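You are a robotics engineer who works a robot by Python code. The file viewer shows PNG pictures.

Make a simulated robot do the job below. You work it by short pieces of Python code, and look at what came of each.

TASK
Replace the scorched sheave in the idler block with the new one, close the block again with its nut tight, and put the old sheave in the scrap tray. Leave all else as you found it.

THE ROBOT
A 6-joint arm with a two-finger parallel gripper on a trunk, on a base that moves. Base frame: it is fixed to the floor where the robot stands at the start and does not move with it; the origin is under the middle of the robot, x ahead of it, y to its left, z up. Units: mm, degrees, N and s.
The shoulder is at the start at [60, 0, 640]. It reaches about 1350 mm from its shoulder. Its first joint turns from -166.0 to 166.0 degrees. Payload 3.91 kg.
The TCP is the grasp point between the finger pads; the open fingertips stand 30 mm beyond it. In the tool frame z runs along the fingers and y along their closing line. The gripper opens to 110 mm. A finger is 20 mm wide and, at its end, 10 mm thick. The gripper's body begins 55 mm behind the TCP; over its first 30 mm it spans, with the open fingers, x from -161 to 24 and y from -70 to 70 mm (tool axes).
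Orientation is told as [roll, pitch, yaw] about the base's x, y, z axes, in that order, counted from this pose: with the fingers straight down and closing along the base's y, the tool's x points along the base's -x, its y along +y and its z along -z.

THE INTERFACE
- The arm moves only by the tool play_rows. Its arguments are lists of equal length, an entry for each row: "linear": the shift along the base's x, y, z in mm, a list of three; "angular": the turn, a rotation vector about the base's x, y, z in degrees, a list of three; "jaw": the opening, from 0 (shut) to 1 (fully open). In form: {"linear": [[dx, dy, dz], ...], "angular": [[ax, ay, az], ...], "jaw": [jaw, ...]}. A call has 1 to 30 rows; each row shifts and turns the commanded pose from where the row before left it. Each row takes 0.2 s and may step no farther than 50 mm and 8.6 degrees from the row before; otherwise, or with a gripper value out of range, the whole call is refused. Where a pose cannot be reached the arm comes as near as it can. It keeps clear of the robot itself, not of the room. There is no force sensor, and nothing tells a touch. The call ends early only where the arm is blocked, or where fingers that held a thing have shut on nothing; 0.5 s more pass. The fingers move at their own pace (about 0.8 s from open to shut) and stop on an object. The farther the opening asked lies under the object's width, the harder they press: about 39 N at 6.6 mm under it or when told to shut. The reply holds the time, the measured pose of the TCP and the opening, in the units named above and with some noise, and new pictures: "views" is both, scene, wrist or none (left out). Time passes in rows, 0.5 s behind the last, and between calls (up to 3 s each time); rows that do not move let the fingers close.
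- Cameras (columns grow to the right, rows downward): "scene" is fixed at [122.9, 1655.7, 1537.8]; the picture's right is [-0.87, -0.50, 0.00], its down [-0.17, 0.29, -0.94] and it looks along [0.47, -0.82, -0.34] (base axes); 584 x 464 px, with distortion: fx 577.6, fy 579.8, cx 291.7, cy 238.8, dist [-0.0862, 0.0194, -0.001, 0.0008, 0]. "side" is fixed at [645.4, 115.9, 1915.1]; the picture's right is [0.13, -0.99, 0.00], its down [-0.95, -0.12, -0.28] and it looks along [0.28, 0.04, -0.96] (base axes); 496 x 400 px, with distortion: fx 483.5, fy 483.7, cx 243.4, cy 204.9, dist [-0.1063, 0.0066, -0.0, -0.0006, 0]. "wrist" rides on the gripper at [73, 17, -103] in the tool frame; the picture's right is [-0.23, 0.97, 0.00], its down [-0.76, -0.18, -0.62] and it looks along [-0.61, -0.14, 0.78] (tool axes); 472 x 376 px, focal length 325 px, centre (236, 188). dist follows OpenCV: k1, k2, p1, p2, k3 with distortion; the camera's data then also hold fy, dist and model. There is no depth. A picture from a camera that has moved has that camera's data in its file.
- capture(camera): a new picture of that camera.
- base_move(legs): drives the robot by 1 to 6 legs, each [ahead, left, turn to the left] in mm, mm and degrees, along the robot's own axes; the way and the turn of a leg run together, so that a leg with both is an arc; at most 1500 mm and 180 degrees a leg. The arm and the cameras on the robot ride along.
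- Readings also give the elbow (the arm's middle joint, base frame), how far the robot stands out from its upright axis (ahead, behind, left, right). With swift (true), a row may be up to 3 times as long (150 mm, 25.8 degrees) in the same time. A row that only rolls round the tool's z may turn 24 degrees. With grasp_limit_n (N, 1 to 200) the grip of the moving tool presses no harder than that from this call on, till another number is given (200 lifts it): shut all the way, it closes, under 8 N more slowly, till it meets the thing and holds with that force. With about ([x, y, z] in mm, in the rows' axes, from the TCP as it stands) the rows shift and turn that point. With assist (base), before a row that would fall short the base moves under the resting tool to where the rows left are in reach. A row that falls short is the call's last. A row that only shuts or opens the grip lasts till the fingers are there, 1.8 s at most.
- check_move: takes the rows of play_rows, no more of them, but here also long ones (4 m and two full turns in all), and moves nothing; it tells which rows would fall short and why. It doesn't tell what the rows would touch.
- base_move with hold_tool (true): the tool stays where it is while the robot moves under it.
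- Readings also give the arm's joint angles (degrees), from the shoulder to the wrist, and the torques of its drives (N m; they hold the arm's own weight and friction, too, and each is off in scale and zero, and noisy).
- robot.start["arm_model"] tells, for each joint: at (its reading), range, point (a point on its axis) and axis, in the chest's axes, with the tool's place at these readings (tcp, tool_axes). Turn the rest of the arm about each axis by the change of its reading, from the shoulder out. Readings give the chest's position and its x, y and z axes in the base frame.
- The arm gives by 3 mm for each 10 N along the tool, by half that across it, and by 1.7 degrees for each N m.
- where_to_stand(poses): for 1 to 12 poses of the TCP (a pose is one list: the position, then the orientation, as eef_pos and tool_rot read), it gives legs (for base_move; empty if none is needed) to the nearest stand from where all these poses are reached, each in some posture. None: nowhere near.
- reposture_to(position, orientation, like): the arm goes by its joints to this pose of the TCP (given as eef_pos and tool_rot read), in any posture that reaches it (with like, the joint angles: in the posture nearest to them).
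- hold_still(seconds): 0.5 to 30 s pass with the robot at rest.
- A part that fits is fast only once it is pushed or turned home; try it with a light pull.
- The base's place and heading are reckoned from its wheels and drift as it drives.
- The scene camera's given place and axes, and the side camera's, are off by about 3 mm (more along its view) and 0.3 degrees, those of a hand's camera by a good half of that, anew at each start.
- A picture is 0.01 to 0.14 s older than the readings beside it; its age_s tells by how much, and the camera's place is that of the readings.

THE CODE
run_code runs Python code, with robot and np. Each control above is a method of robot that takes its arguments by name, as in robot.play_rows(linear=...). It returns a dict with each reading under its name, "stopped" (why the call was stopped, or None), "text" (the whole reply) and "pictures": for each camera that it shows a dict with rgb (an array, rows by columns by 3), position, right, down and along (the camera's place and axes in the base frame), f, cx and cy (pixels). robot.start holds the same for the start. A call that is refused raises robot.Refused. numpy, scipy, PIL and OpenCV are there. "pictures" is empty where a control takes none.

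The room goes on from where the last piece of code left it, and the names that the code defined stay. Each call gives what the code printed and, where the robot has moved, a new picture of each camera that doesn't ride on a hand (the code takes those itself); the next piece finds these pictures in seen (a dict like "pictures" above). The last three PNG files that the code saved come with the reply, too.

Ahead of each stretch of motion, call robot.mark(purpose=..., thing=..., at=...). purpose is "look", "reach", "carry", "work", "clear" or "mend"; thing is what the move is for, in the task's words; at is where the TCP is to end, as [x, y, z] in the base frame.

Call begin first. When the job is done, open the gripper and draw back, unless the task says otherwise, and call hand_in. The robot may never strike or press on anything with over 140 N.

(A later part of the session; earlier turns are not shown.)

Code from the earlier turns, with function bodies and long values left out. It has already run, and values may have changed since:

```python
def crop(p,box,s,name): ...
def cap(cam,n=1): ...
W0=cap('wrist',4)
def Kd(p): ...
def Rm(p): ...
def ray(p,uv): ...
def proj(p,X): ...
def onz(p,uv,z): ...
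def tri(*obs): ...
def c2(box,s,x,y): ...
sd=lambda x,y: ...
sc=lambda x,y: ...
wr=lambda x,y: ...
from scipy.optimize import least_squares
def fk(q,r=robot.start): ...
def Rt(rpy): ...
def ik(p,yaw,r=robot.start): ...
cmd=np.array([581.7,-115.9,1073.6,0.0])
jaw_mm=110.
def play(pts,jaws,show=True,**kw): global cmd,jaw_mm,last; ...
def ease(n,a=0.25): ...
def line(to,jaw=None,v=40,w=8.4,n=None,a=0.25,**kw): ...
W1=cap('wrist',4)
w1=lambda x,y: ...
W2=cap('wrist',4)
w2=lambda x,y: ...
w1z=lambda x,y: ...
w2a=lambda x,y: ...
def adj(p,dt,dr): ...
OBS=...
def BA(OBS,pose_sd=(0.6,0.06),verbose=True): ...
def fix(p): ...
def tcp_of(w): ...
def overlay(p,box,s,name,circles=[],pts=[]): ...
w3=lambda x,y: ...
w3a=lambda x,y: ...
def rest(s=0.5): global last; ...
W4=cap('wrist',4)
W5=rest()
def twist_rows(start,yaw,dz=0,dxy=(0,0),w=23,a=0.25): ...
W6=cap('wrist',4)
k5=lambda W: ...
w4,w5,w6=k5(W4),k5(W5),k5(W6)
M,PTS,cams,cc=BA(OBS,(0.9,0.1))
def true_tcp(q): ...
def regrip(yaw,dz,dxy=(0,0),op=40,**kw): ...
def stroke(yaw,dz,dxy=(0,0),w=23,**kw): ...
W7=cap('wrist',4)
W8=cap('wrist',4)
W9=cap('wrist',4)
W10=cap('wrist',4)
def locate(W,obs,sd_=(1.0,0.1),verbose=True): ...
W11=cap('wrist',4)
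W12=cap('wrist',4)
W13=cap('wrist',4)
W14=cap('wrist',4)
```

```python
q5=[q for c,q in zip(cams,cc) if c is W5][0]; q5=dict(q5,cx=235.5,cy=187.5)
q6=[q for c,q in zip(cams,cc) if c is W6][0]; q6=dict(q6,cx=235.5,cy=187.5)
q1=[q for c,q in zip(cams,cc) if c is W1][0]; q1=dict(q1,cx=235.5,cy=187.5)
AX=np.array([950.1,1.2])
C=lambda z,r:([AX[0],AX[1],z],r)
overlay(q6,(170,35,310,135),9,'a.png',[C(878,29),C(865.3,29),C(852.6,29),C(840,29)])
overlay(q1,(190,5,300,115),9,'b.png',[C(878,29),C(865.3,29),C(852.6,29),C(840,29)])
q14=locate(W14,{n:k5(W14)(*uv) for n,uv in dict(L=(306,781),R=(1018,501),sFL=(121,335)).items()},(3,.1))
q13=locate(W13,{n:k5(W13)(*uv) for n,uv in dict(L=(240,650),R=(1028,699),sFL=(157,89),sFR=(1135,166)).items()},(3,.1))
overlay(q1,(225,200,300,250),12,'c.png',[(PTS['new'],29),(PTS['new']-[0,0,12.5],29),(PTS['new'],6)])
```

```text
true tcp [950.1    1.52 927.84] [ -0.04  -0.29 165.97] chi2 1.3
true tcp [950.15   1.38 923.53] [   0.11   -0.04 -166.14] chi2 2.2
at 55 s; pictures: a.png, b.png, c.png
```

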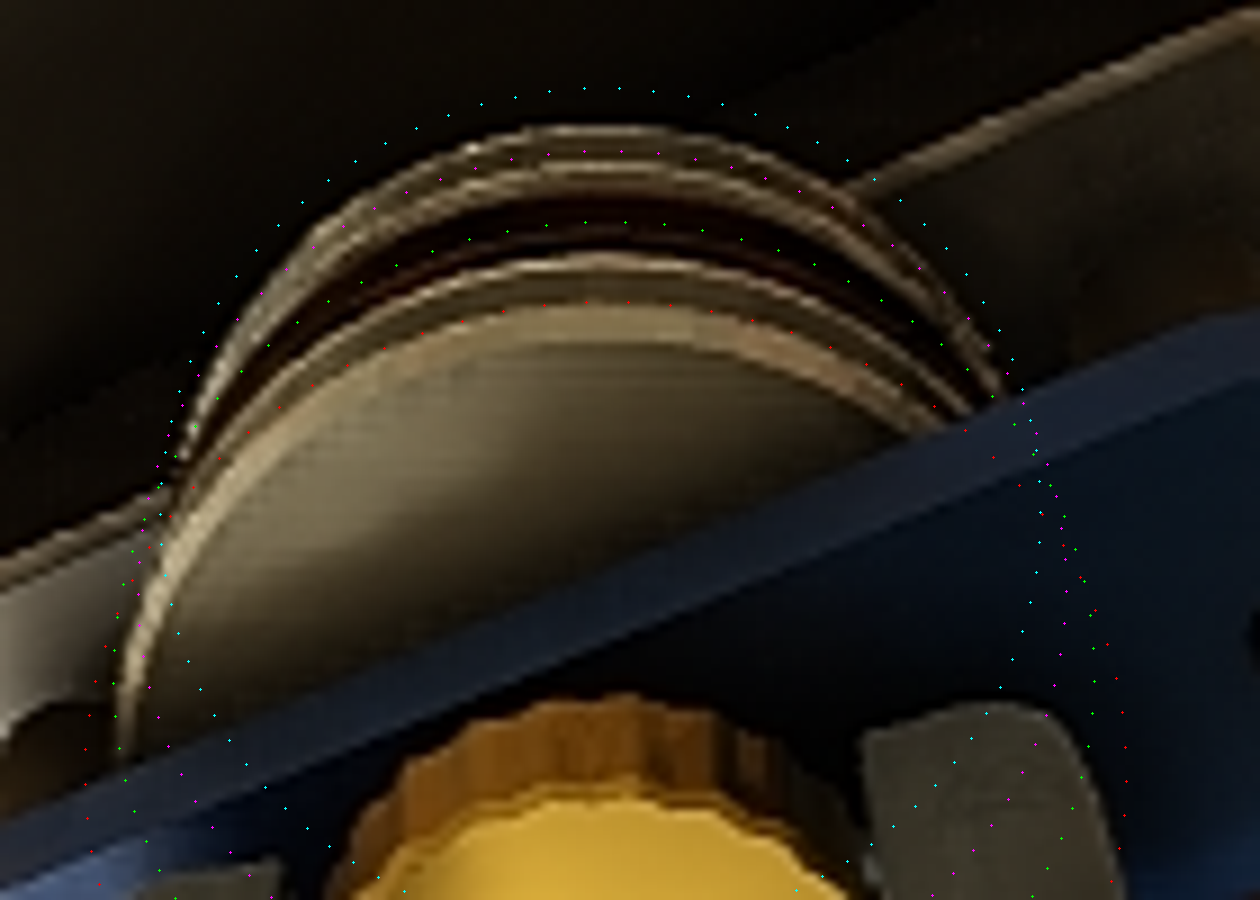

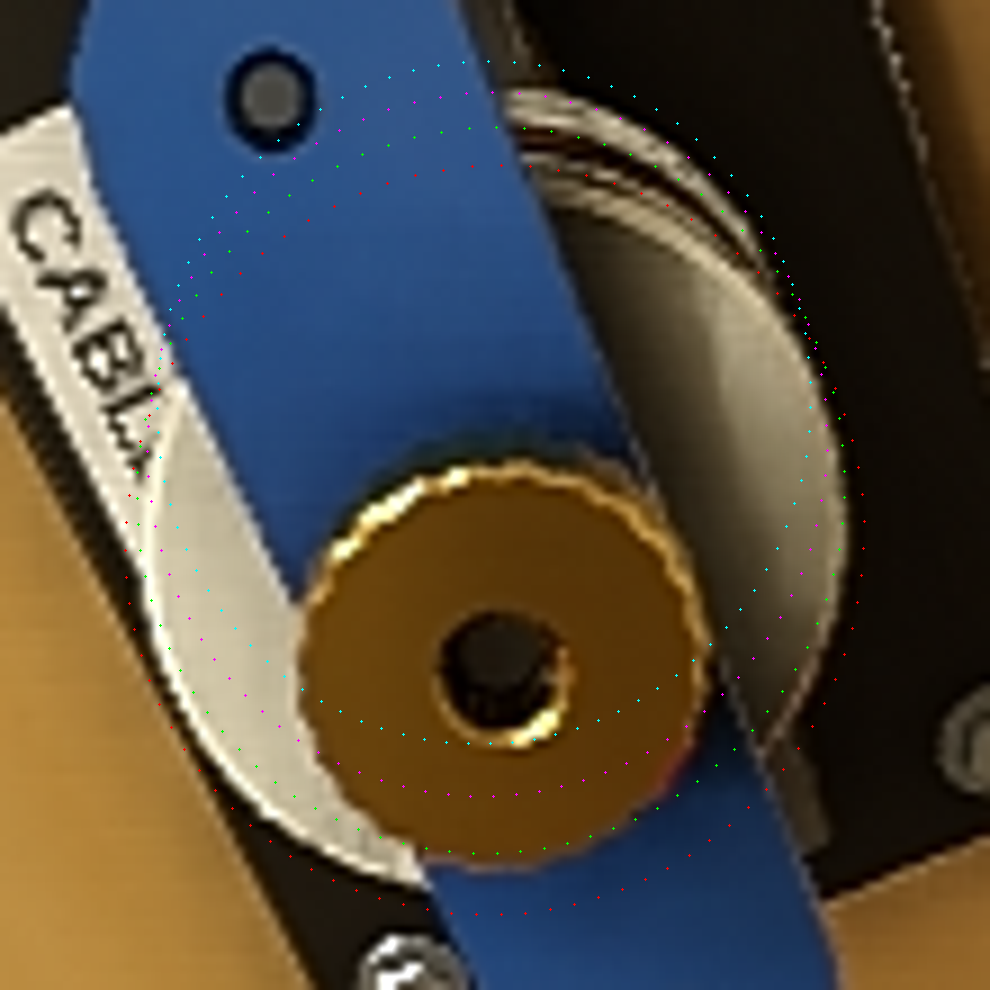

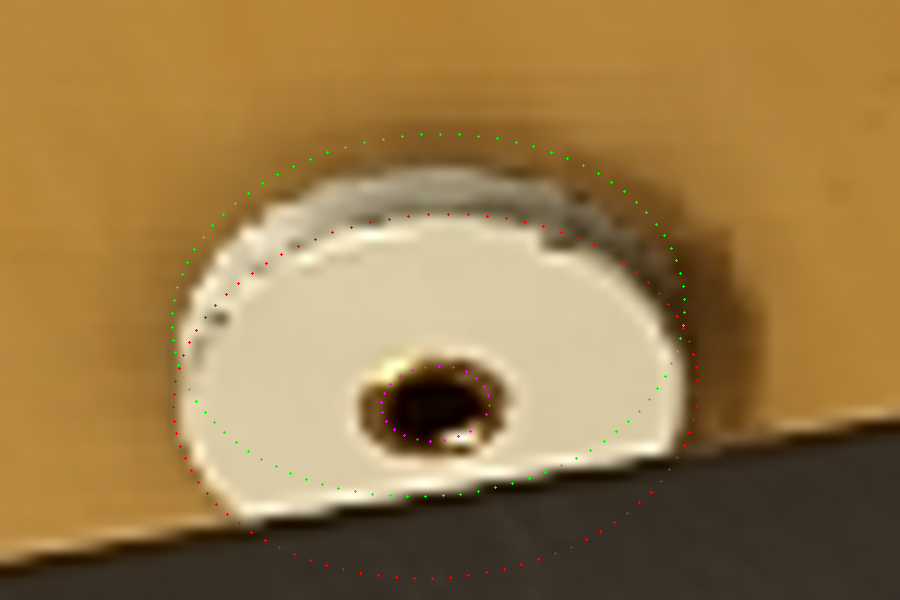

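```python
def path_rows(wps,rad=25,vmax=40,acc=7,v0=2.5,v1=1.5,start=None):
    P=np.vstack([cmd if start is None else start,wps]).astype(float); sc_=np.array([1,1,1,vmax/8.3])
    pts=[P[0]]
    for i in range(1,len(P)-1):
        a,b,c=P[i-1],P[i],P[i+1]; la,lc=np.linalg.norm((a-b)[:3]),np.linalg.norm((c-b)[:3])
        ra,rc=(rad[i-1] if isinstance(rad,list) else (rad,rad))
        p0=b+(a-b)*min(ra/la,0.95 if i==1 else .5); p1=b+(c-b)*min(rc/lc,0.95 if i==len(P)-2 else .5)
        for t in np.linspace(0,1,30): pts.append((1-t)**2*p0+2*t*(1-t)*b+t*t*p1)
    pts.append(P[-1]); pts=np.array(pts)
    d=np.diff(pts,axis=0)*sc_; s=np.r_[0,np.cumsum(np.maximum(np.linalg.norm(d[:,:3],axis=1),abs(d[:,3]))+1e-9)]; L=s[-1]
    ss=np.linspace(0,L,3000); v=np.minimum(vmax,np.minimum(np.sqrt(v0**2+2*acc*ss),np.sqrt(v1**2+2*acc*(L-ss))))
    t=np.r_[0,np.cumsum(np.diff(ss)/((v[1:]+v[:-1])/2))]; n=int(np.ceil(t[-1]))
    si=np.interp(np.arange(1,n+1)/n*t[-1],t,ss)
    return np.array([np.interp(si,s,pts[:,k]) for k in range(4)]).T
def go(wps,jaw=None,pad=1,pk={},**kw):
    rows=path_rows(wps,**kw); rows=np.vstack([rows]+[rows[-1]]*pad)
    return play(rows,[jaw_mm if jaw is None else jaw]*len(rows),**pk)
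NUTP=np.array([860,130,831.0,126])
robot.mark(purpose='carry',thing='nut (set it aside on the bench)',at=NUTP[:3].tolist())
r=go([[950,0.7,965,166],[860,130,945,126],NUTP],rad=[(26,50),(50,70)],acc=5)
W15=cap('wrist',4); print(tcp_of(W15))
crop(W15,(110,0,370,220),5,'a.png')
```

```text
16 cmd [860. 130. 831. 126.] | pos [860.6, 130.5, 831.3] [-0.1, 0.1, 126.3] grip 28.8 stop None 
   q [-9.3, 22.6, 0.0, 85.7, 0.0, 71.3, -116.9] tq [-2.53, -38.41, -1.45, -25.03, 0.29, 0.01, -0.25] t 58.0
(array([859.76, 131.59, 831.63]), array([ -0.08,   0.07, 126.07]))
at 58 s; pictures: scene, side, a.png
```

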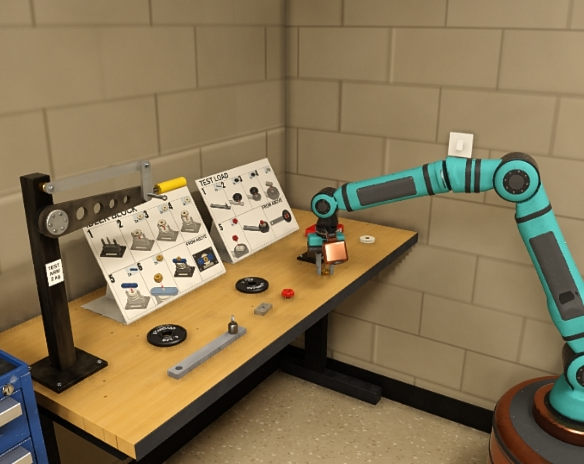

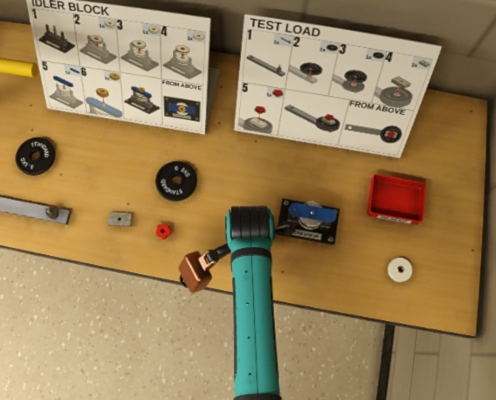

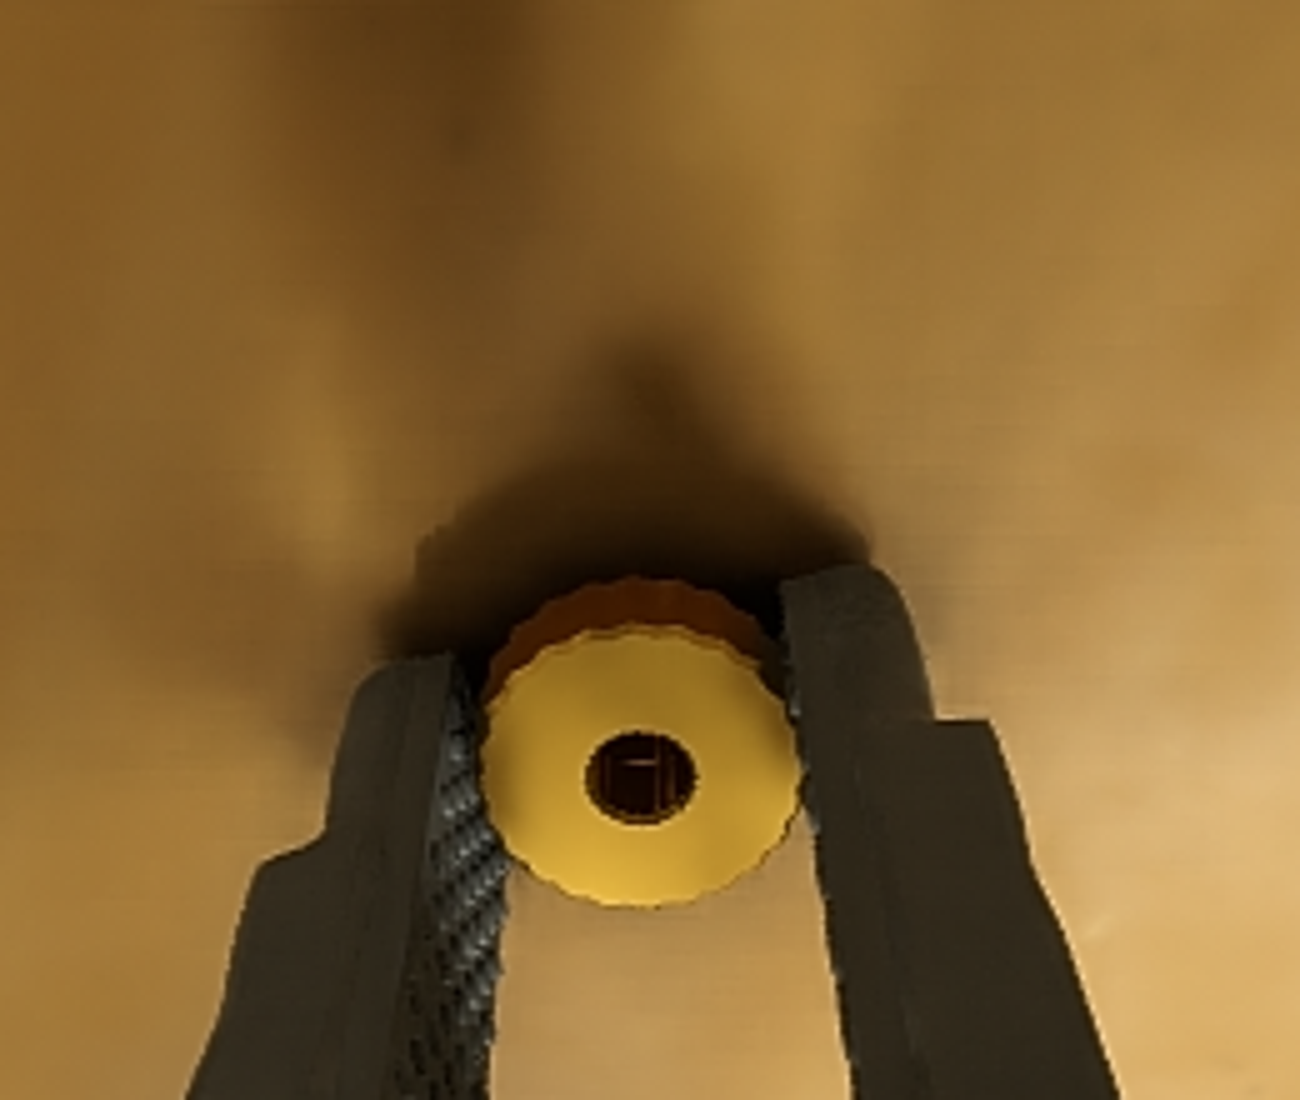

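```python
def force(r=None):
    r=r or last; q=np.radians(r['joint angles']); t=r['joint torques']
    g3=-26.7*np.sin(q[1]+q[3]); g2=g3-50.3*np.sin(q[1])+6.4
    rr=np.hypot(r['eef_pos'][0]-63,r['eef_pos'][1]); z=r['eef_pos'][2]-25; er=np.hypot(r['elbow'][0]-63,r['elbow'][1]); ez=r['elbow'][2]
    A=np.array([[-(z-641),rr],[-(z-ez),rr-er],[230,0]])/1000; b=np.array([t[1]-g2,t[3]-g3,t[5]-0.1]); w=np.array([1/.8,1/.4,1/.15])
    F=np.linalg.lstsq(A*w[:,None],b*w,rcond=None)[0]
    print('   force on tool: radial %.1f  up %.1f  lateral %.1f  twist %.2f'%(F[0],F[1],-(t[4]-.05)/.23,t[6]+.2)); return F
force()
r=line(cmd+[0,0,-2,0],n=2); force()
W16=cap('wrist',4); print(tcp_of(W16))
crop(W16,(110,0,370,220),5,'a.png')
```

```text
force on tool: radial -0.2  up 0.4  lateral -1.0  twist -0.05
17 cmd [860. 130. 829. 126.] | pos [861.1, 130.7, 831.2] [0.0, 0.0, 126.3] grip 28.8 stop None 
   q [-9.3, 22.7, 0.0, 85.5, 0.0, 71.4, -116.9] tq [-2.58, -35.7, -1.41, -23.34, 0.4, -0.8, -0.11] t 58.5
   force on tool: radial -3.1  up 4.7  lateral -1.5  twist 0.09
(array([860.36, 132.15, 832.17]), array([ -0.05,   0.04, 126.  ]))
at 59 s; pictures: scene, side, a.png
```

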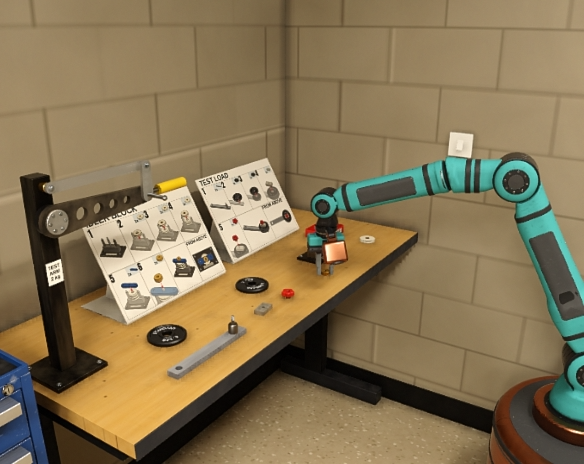

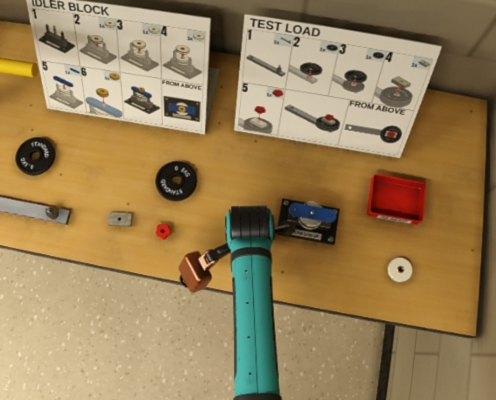

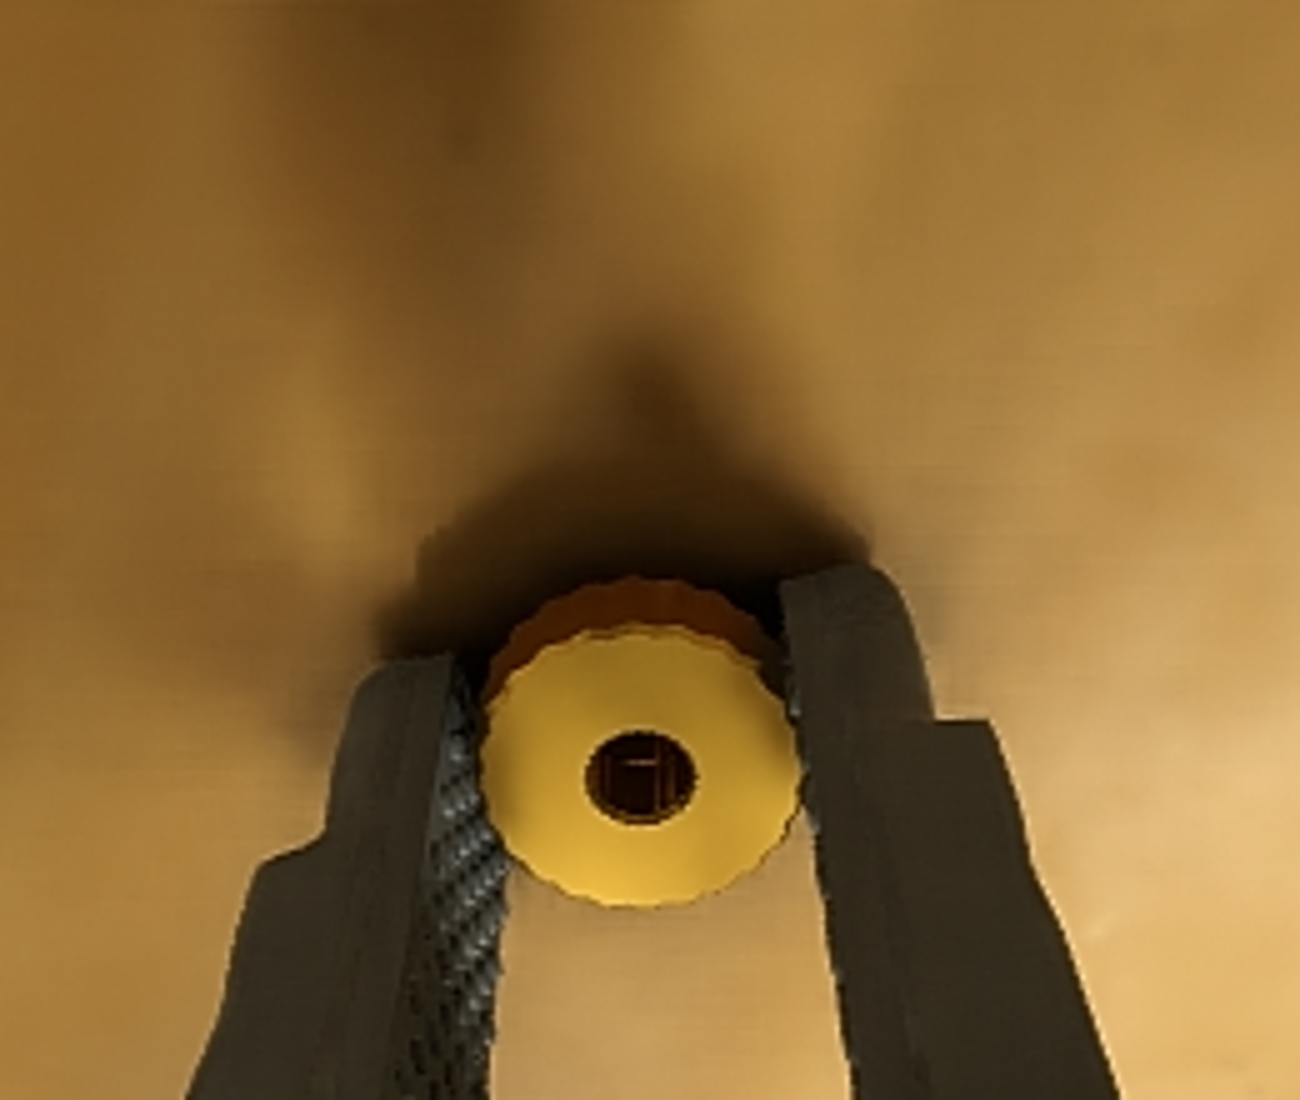

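```python
YAW=np.degrees(np.arctan2(*(PTS['L']-PTS['R'])[[1,0]])); print('yaw',YAW)
nrm=np.array([np.sin(np.radians(YAW)),-np.cos(np.radians(YAW))])
q4=[q for c,q in zip(cams,cc) if c is W4][0]; q4=dict(q4,cx=235.5,cy=187.5)
for q,w,a,b in [(q5,w5,(400,530),(400,491)),(q4,w4,(400,532),(400,493)),(q6,w6,(400,620),(400,585))]:
    X=onz(q,w(*a)[1],887); h=(X[:2]-AX)@nrm; o,v=ray(q,w(*b)[1]); t=(h-(o[:2]-AX)@nrm)/(v[:2]@nrm); print('half width',h,'bottom',(o+t*v)[2])
robot.mark(purpose='clear',thing='nut',at=[860,130,830.5])
p=cmd+[0,0,1.5,0]
r=play([p,p],[0,50]); W17=cap('wrist',4)
robot.mark(purpose='reach',thing='top plate of the idler block',at=[950,0.9,909])
r=go([[860,130,950,126],[950,0.9,975,YAW],[950,0.9,935,YAW]],rad=[(75,50),(50,36)],acc=6)
W18=cap('wrist',4); print(tcp_of(W18))
crop(W17,(110,0,370,220),5,'a.png');crop(W18,(110,0,370,220),5,'b.png')
```

```text
yaw 86.680038045273
half width -14.118797936657248 bottom 878.549978834757
half width 14.034020823904598 bottom 878.5198724320238
half width 14.677373722010987 bottom 878.9635400219627
18 cmd [860.  130.  830.5 126. ] | pos [860.3, 132.3, 831.3] [0.1, 0.0, 126.2] grip 49.7 stop None 
   q [-9.3, 22.8, 0.0, 85.7, -0.1, 71.3, -116.8] tq [-2.69, -40.56, -1.68, -26.41, 0.19, 0.01, -0.16] t 59.2
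19 cmd [950.     0.9  935.    86.68] | pos [950.2, -0.2, 936.5] [0.2, -0.2, 86.9] grip 49.7 stop None 
   q [0.1, 29.9, 0.0, 63.2, 0.2, 86.7, -86.9] tq [-2.28, -45.99, -1.11, -26.64, 0.15, -0.12, -0.24] t 62.4
(array([951.26,   1.42, 935.79]), array([ 0.19, -0.11, 86.7 ]))
at 62 s; pictures: scene, side, a.png, b.png
```

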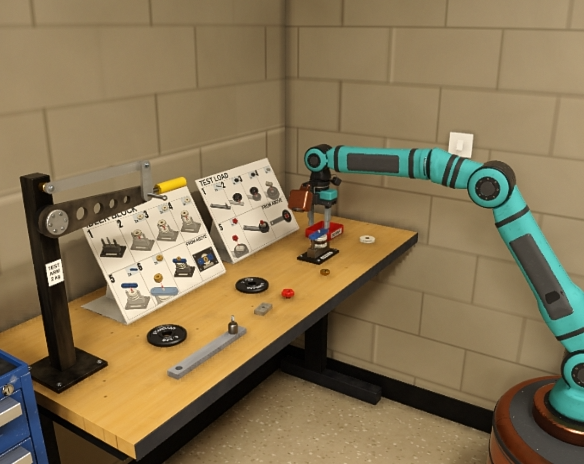

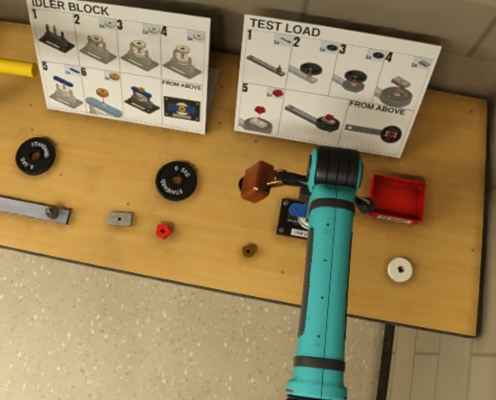

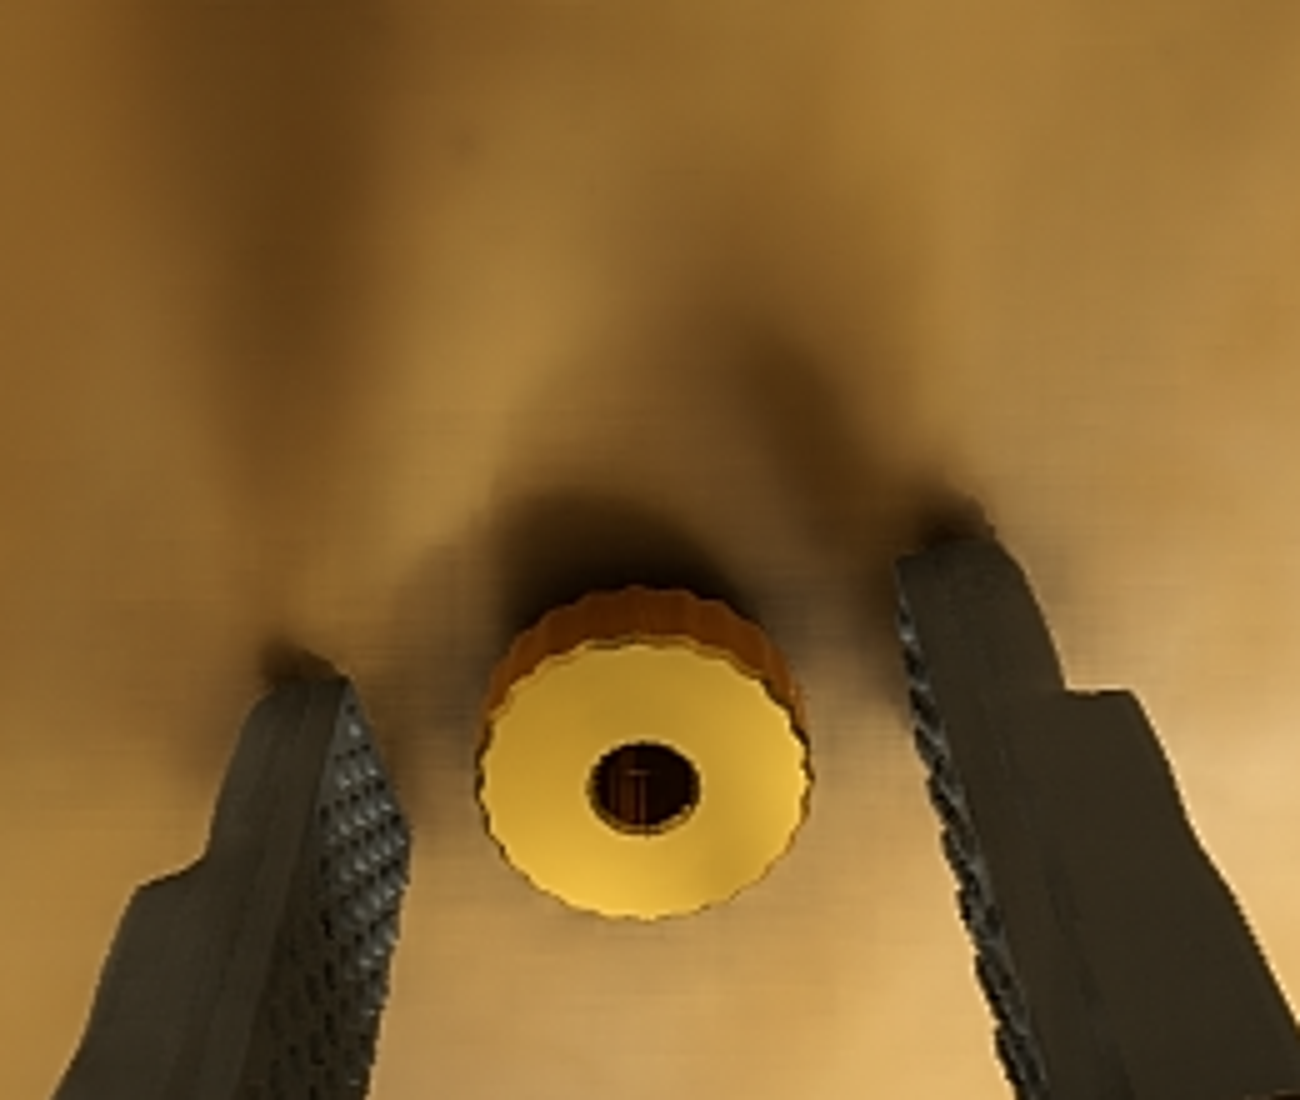

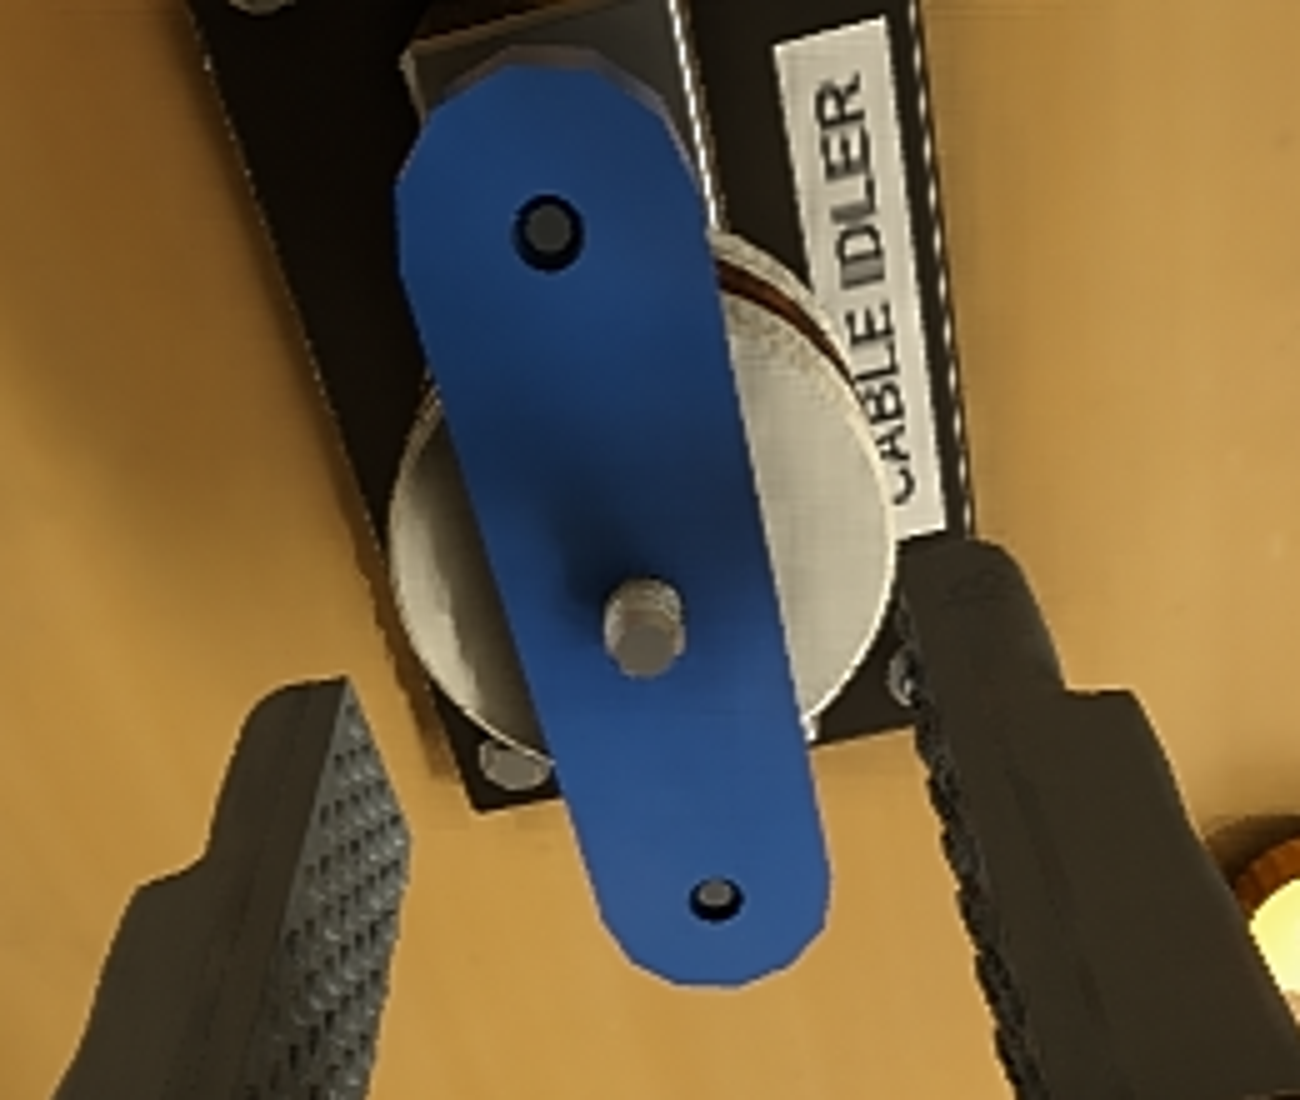

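```python
w18=k5(W18)
OBS['L'].append(w18(716,900)); OBS['R'].append(w18(549,234)); OBS['stud']=[w1z(595,535),w18(645,648)]
OBS['lNR']=[w5(357,39),w18(886,17)]; OBS['lFR']=[w5(361,168),w18(774,46)]; OBS['lNL']=[w5(951,86),w18(945,527),w1z(158,172)]
OBS['cFL']=[w18(478,813),w6(8,297)]
M,PTS,cams,cc=BA(OBS,(0.9,0.1))
def solved(W): return dict([q for c,q in zip(cams,cc) if c is W][0],cx=235.5,cy=187.5)
for W in (W0,W1,W2,W4,W5,W6,W18): print(*true_tcp(solved(W)))
AX=(PTS['L']+PTS['R'])[:2]/2; print(AX,np.degrees(np.arctan2(*(PTS['L']-PTS['R'])[[1,0]])))
overlay(solved(W18),(170,30,310,170),8,'a.png',[C(877,28),C(895,3),C(887,4)])
```

```text
chi2 50.64644965256479 dof 87 mount [-1.27 -2.18 -3.75  0.02  0.11  0.15] tool [ 4.22 -0.33 -1.57] -0.166159025823623 0.8200282020658254
[[ 0.22 -0.41  0.03 -0.02  0.03  0.04]
 [-0.63 -1.1   0.18  0.03  0.   -0.04]
 [-0.08  1.33  2.46 -0.02  0.07 -0.01]
 [ 0.77 -0.    0.08  0.03  0.02 -0.02]
 [ 0.16 -0.61 -0.61  0.07  0.02 -0.02]
 [-0.2   0.31 -0.25 -0.01 -0.03  0.01]
 [ 0.1  -0.06 -0.91 -0.01  0.    0.05]
 [ 0.69  0.59 -0.3  -0.24  0.27  0.14]
 [ 0.2   0.25 -0.01 -0.03  0.02 -0.01]]
nut [950.57   1.32 901.59] [0.47 0.4  0.92]
L [952.33  39.97 887.05] [0.42 0.45 0.81]
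R [947.89 -37.35 887.07] [0.42 0.43 0.82]
sFR [980.69 -58.9  816.56] [0.54 0.73 1.96]
sFL [987.4   58.17 815.48] [0.52 0.63 1.5 ]
sNR [913.25 -55.55 814.09] [0.52 0.58 1.49]
cFR [990.58 -69.51 811.1 ] [0.52 0.77 1.91]
knot [823.95  47.59 801.37] [0.8  0.55 1.36]
new [ 862.29 -223.3   811.27] [0.79 0.99 1.51]
bL [967.43  49.82 839.81] [0.61 0.65 1.68]
bR [962.46 -48.62 840.41] [0.68 0.57 1.88]
stud [950.09   1.5  894.24] [0.43 0.43 0.87]
sNL [920.22  62.35 813.84] [0.65 0.68 1.79]
lNR [908.41 -31.16 812.38] [0.51 0.45 1.39]
lFR [922.39 -31.97 812.08] [0.49 0.46 1.4 ]
lNL [912.51  38.03 812.55] [0.49 0.48 1.24]
cFL [997.53  67.27 810.74] [0.54 0.86 1.64]
[ 582.98 -114.73 1073.77] [ 0.01  0.07 -0.08]
[ 944.25    2.69 1006.48] [   0.03   -0.05 -104.91]
[951.8    3.59 962.6 ] [   0.02    0.05 -166.16]
[949.23   1.24 919.95] [  -0.      0.07 -166.19]
[951.33   1.26 919.79] [ 0.04 -0.09 13.65]
[949.37   1.82 920.92] [  0.07  -0.12 166.15]
[950.98   0.89 936.48] [ 0.22 -0.13 86.66]
[950.11   1.31] 86.71568166768209
at 62 s; pictures: a.png
```

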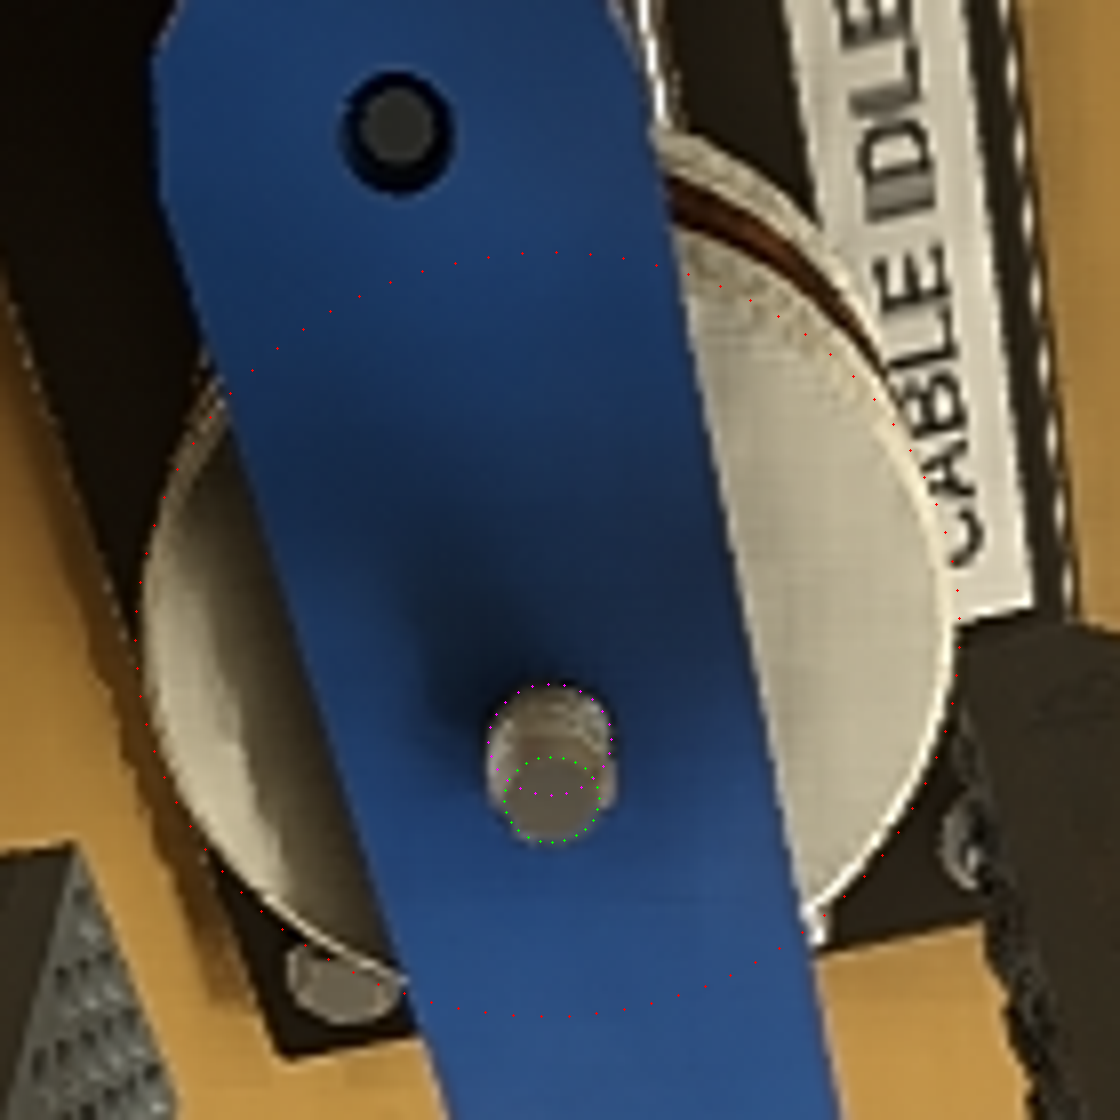

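```python
YAW=86.7
PLG=np.array([949.6,0.9,908.7,YAW])
r=go([PLG],jaw=42,acc=4); force()
W19=cap('wrist',4); print(tcp_of(W19))
r=play([cmd],[0]); force()
W20=cap('wrist',4); print(tcp_of(W20))
crop(W19,(110,0,370,240),5,'a.png');crop(W20,(110,0,370,240),5,'b.png')
```

```text
20 cmd [949.6   0.9 908.7  86.7] | pos [949.9, -0.2, 909.0] [0.0, 0.2, 86.8] grip 41.8 stop None 
   q [-0.1, 29.9, 0.0, 66.2, -0.2, 83.6, -86.7] tq [-2.55, -46.47, -1.4, -26.98, 0.28, 0.04, -0.16] t 63.9
   force on tool: radial -0.1  up -1.0  lateral -1.0  twist 0.04
(array([950.95,   3.58, 908.26]), array([-0.06,  0.29, 86.7 ]))
21 cmd [949.6   0.9 908.7  86.7] | pos [949.7, -0.3, 909.1] [0.0, 0.2, 86.8] grip 27.2 stop None 
   q [-0.1, 29.9, 0.0, 66.2, -0.2, 83.7, -86.7] tq [-1.62, -44.49, -1.82, -27.12, 0.32, 0.16, -0.28] t 64.5
   force on tool: radial -0.1  up -0.3  lateral -1.2  twist -0.08
(array([950.85,   3.45, 908.28]), array([-0.  ,  0.25, 86.71]))
at 65 s; pictures: scene, side, a.png, b.png
```

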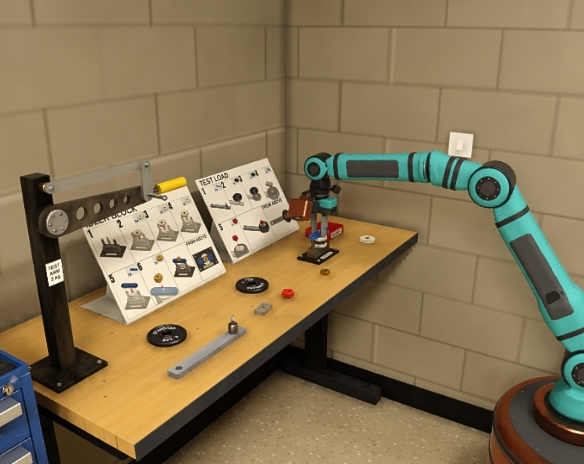

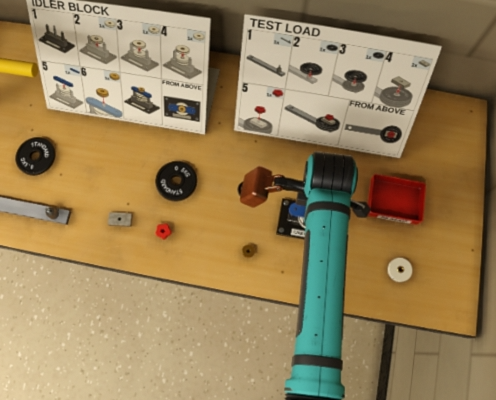

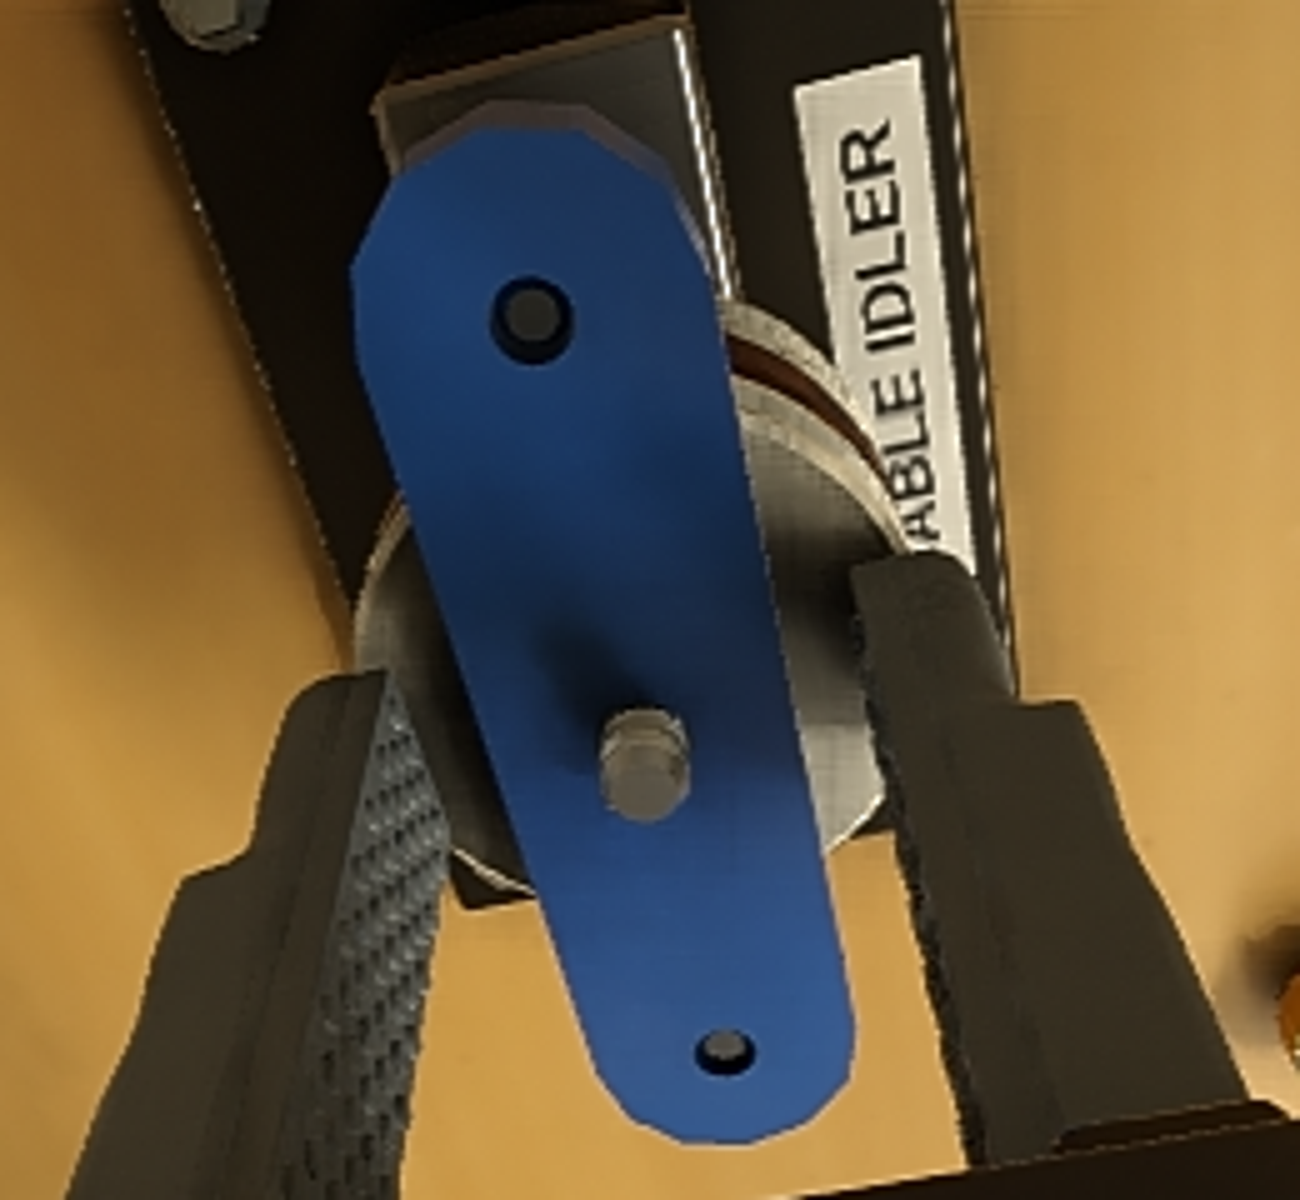

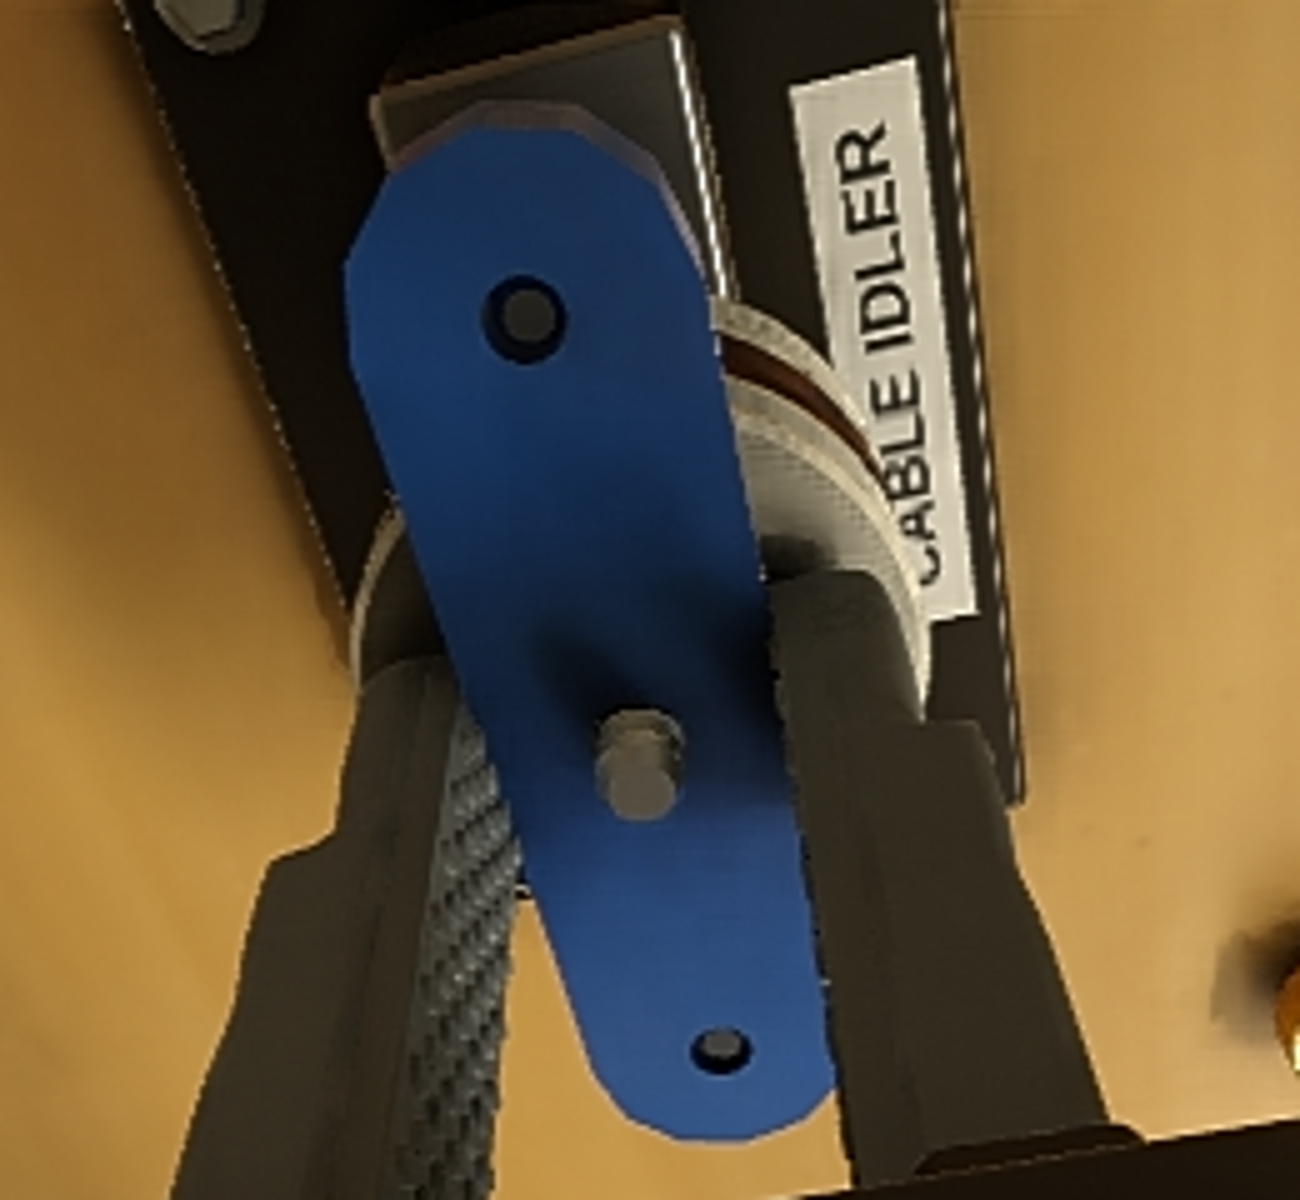

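```python
def loc5(W,sd_=(2,.1),**o): return locate(W,{n:k5(W)(*uv) for n,uv in o.items()},sd_)
q19=loc5(W19,L=(725,1054),R=(532,321),lFR=(794,87),lNR=(920,55),stud=(646,788),cFL=(466,910))
q20=loc5(W20,lFR=(789,88),lNR=(915,56),lNL=(978,612),stud=(641,788))
PLP=np.array([845,10,829.2,YAW])
robot.mark(purpose='carry',thing='top plate (set it aside on the bench)',at=PLP[:3].tolist())
r=go([[*PLG[:2],965,YAW],[*PLP[:2],955,YAW],PLP],rad=[(28,45),(45,70)],acc=4,v0=1.5); force()
W21=cap('wrist',4); print(tcp_of(W21))
crop(W21,(110,0,370,240),5,'a.png')
```

```text
true tcp [950.86   2.25 908.75] [-0.03  0.3  86.67] chi2 4.7
true tcp [950.46   2.24 909.14] [-0.02  0.31 86.62] chi2 4.9
22 cmd [845.   10.  829.2  86.7] | pos [843.6, 9.0, 831.9] [0.1, 0.2, 86.8] grip 27.2 stop None 
   q [-0.7, 20.2, 0.0, 89.4, -0.3, 70.3, -86.0] tq [-2.82, -35.68, -1.33, -24.66, 0.1, -0.02, -0.04] t 68.0
   force on tool: radial -0.4  up 0.9  lateral -0.2  twist 0.16
(array([844.26,  10.57, 830.7 ]), array([-0.11,  0.34, 86.68]))
at 68 s; pictures: scene, side, a.png
```

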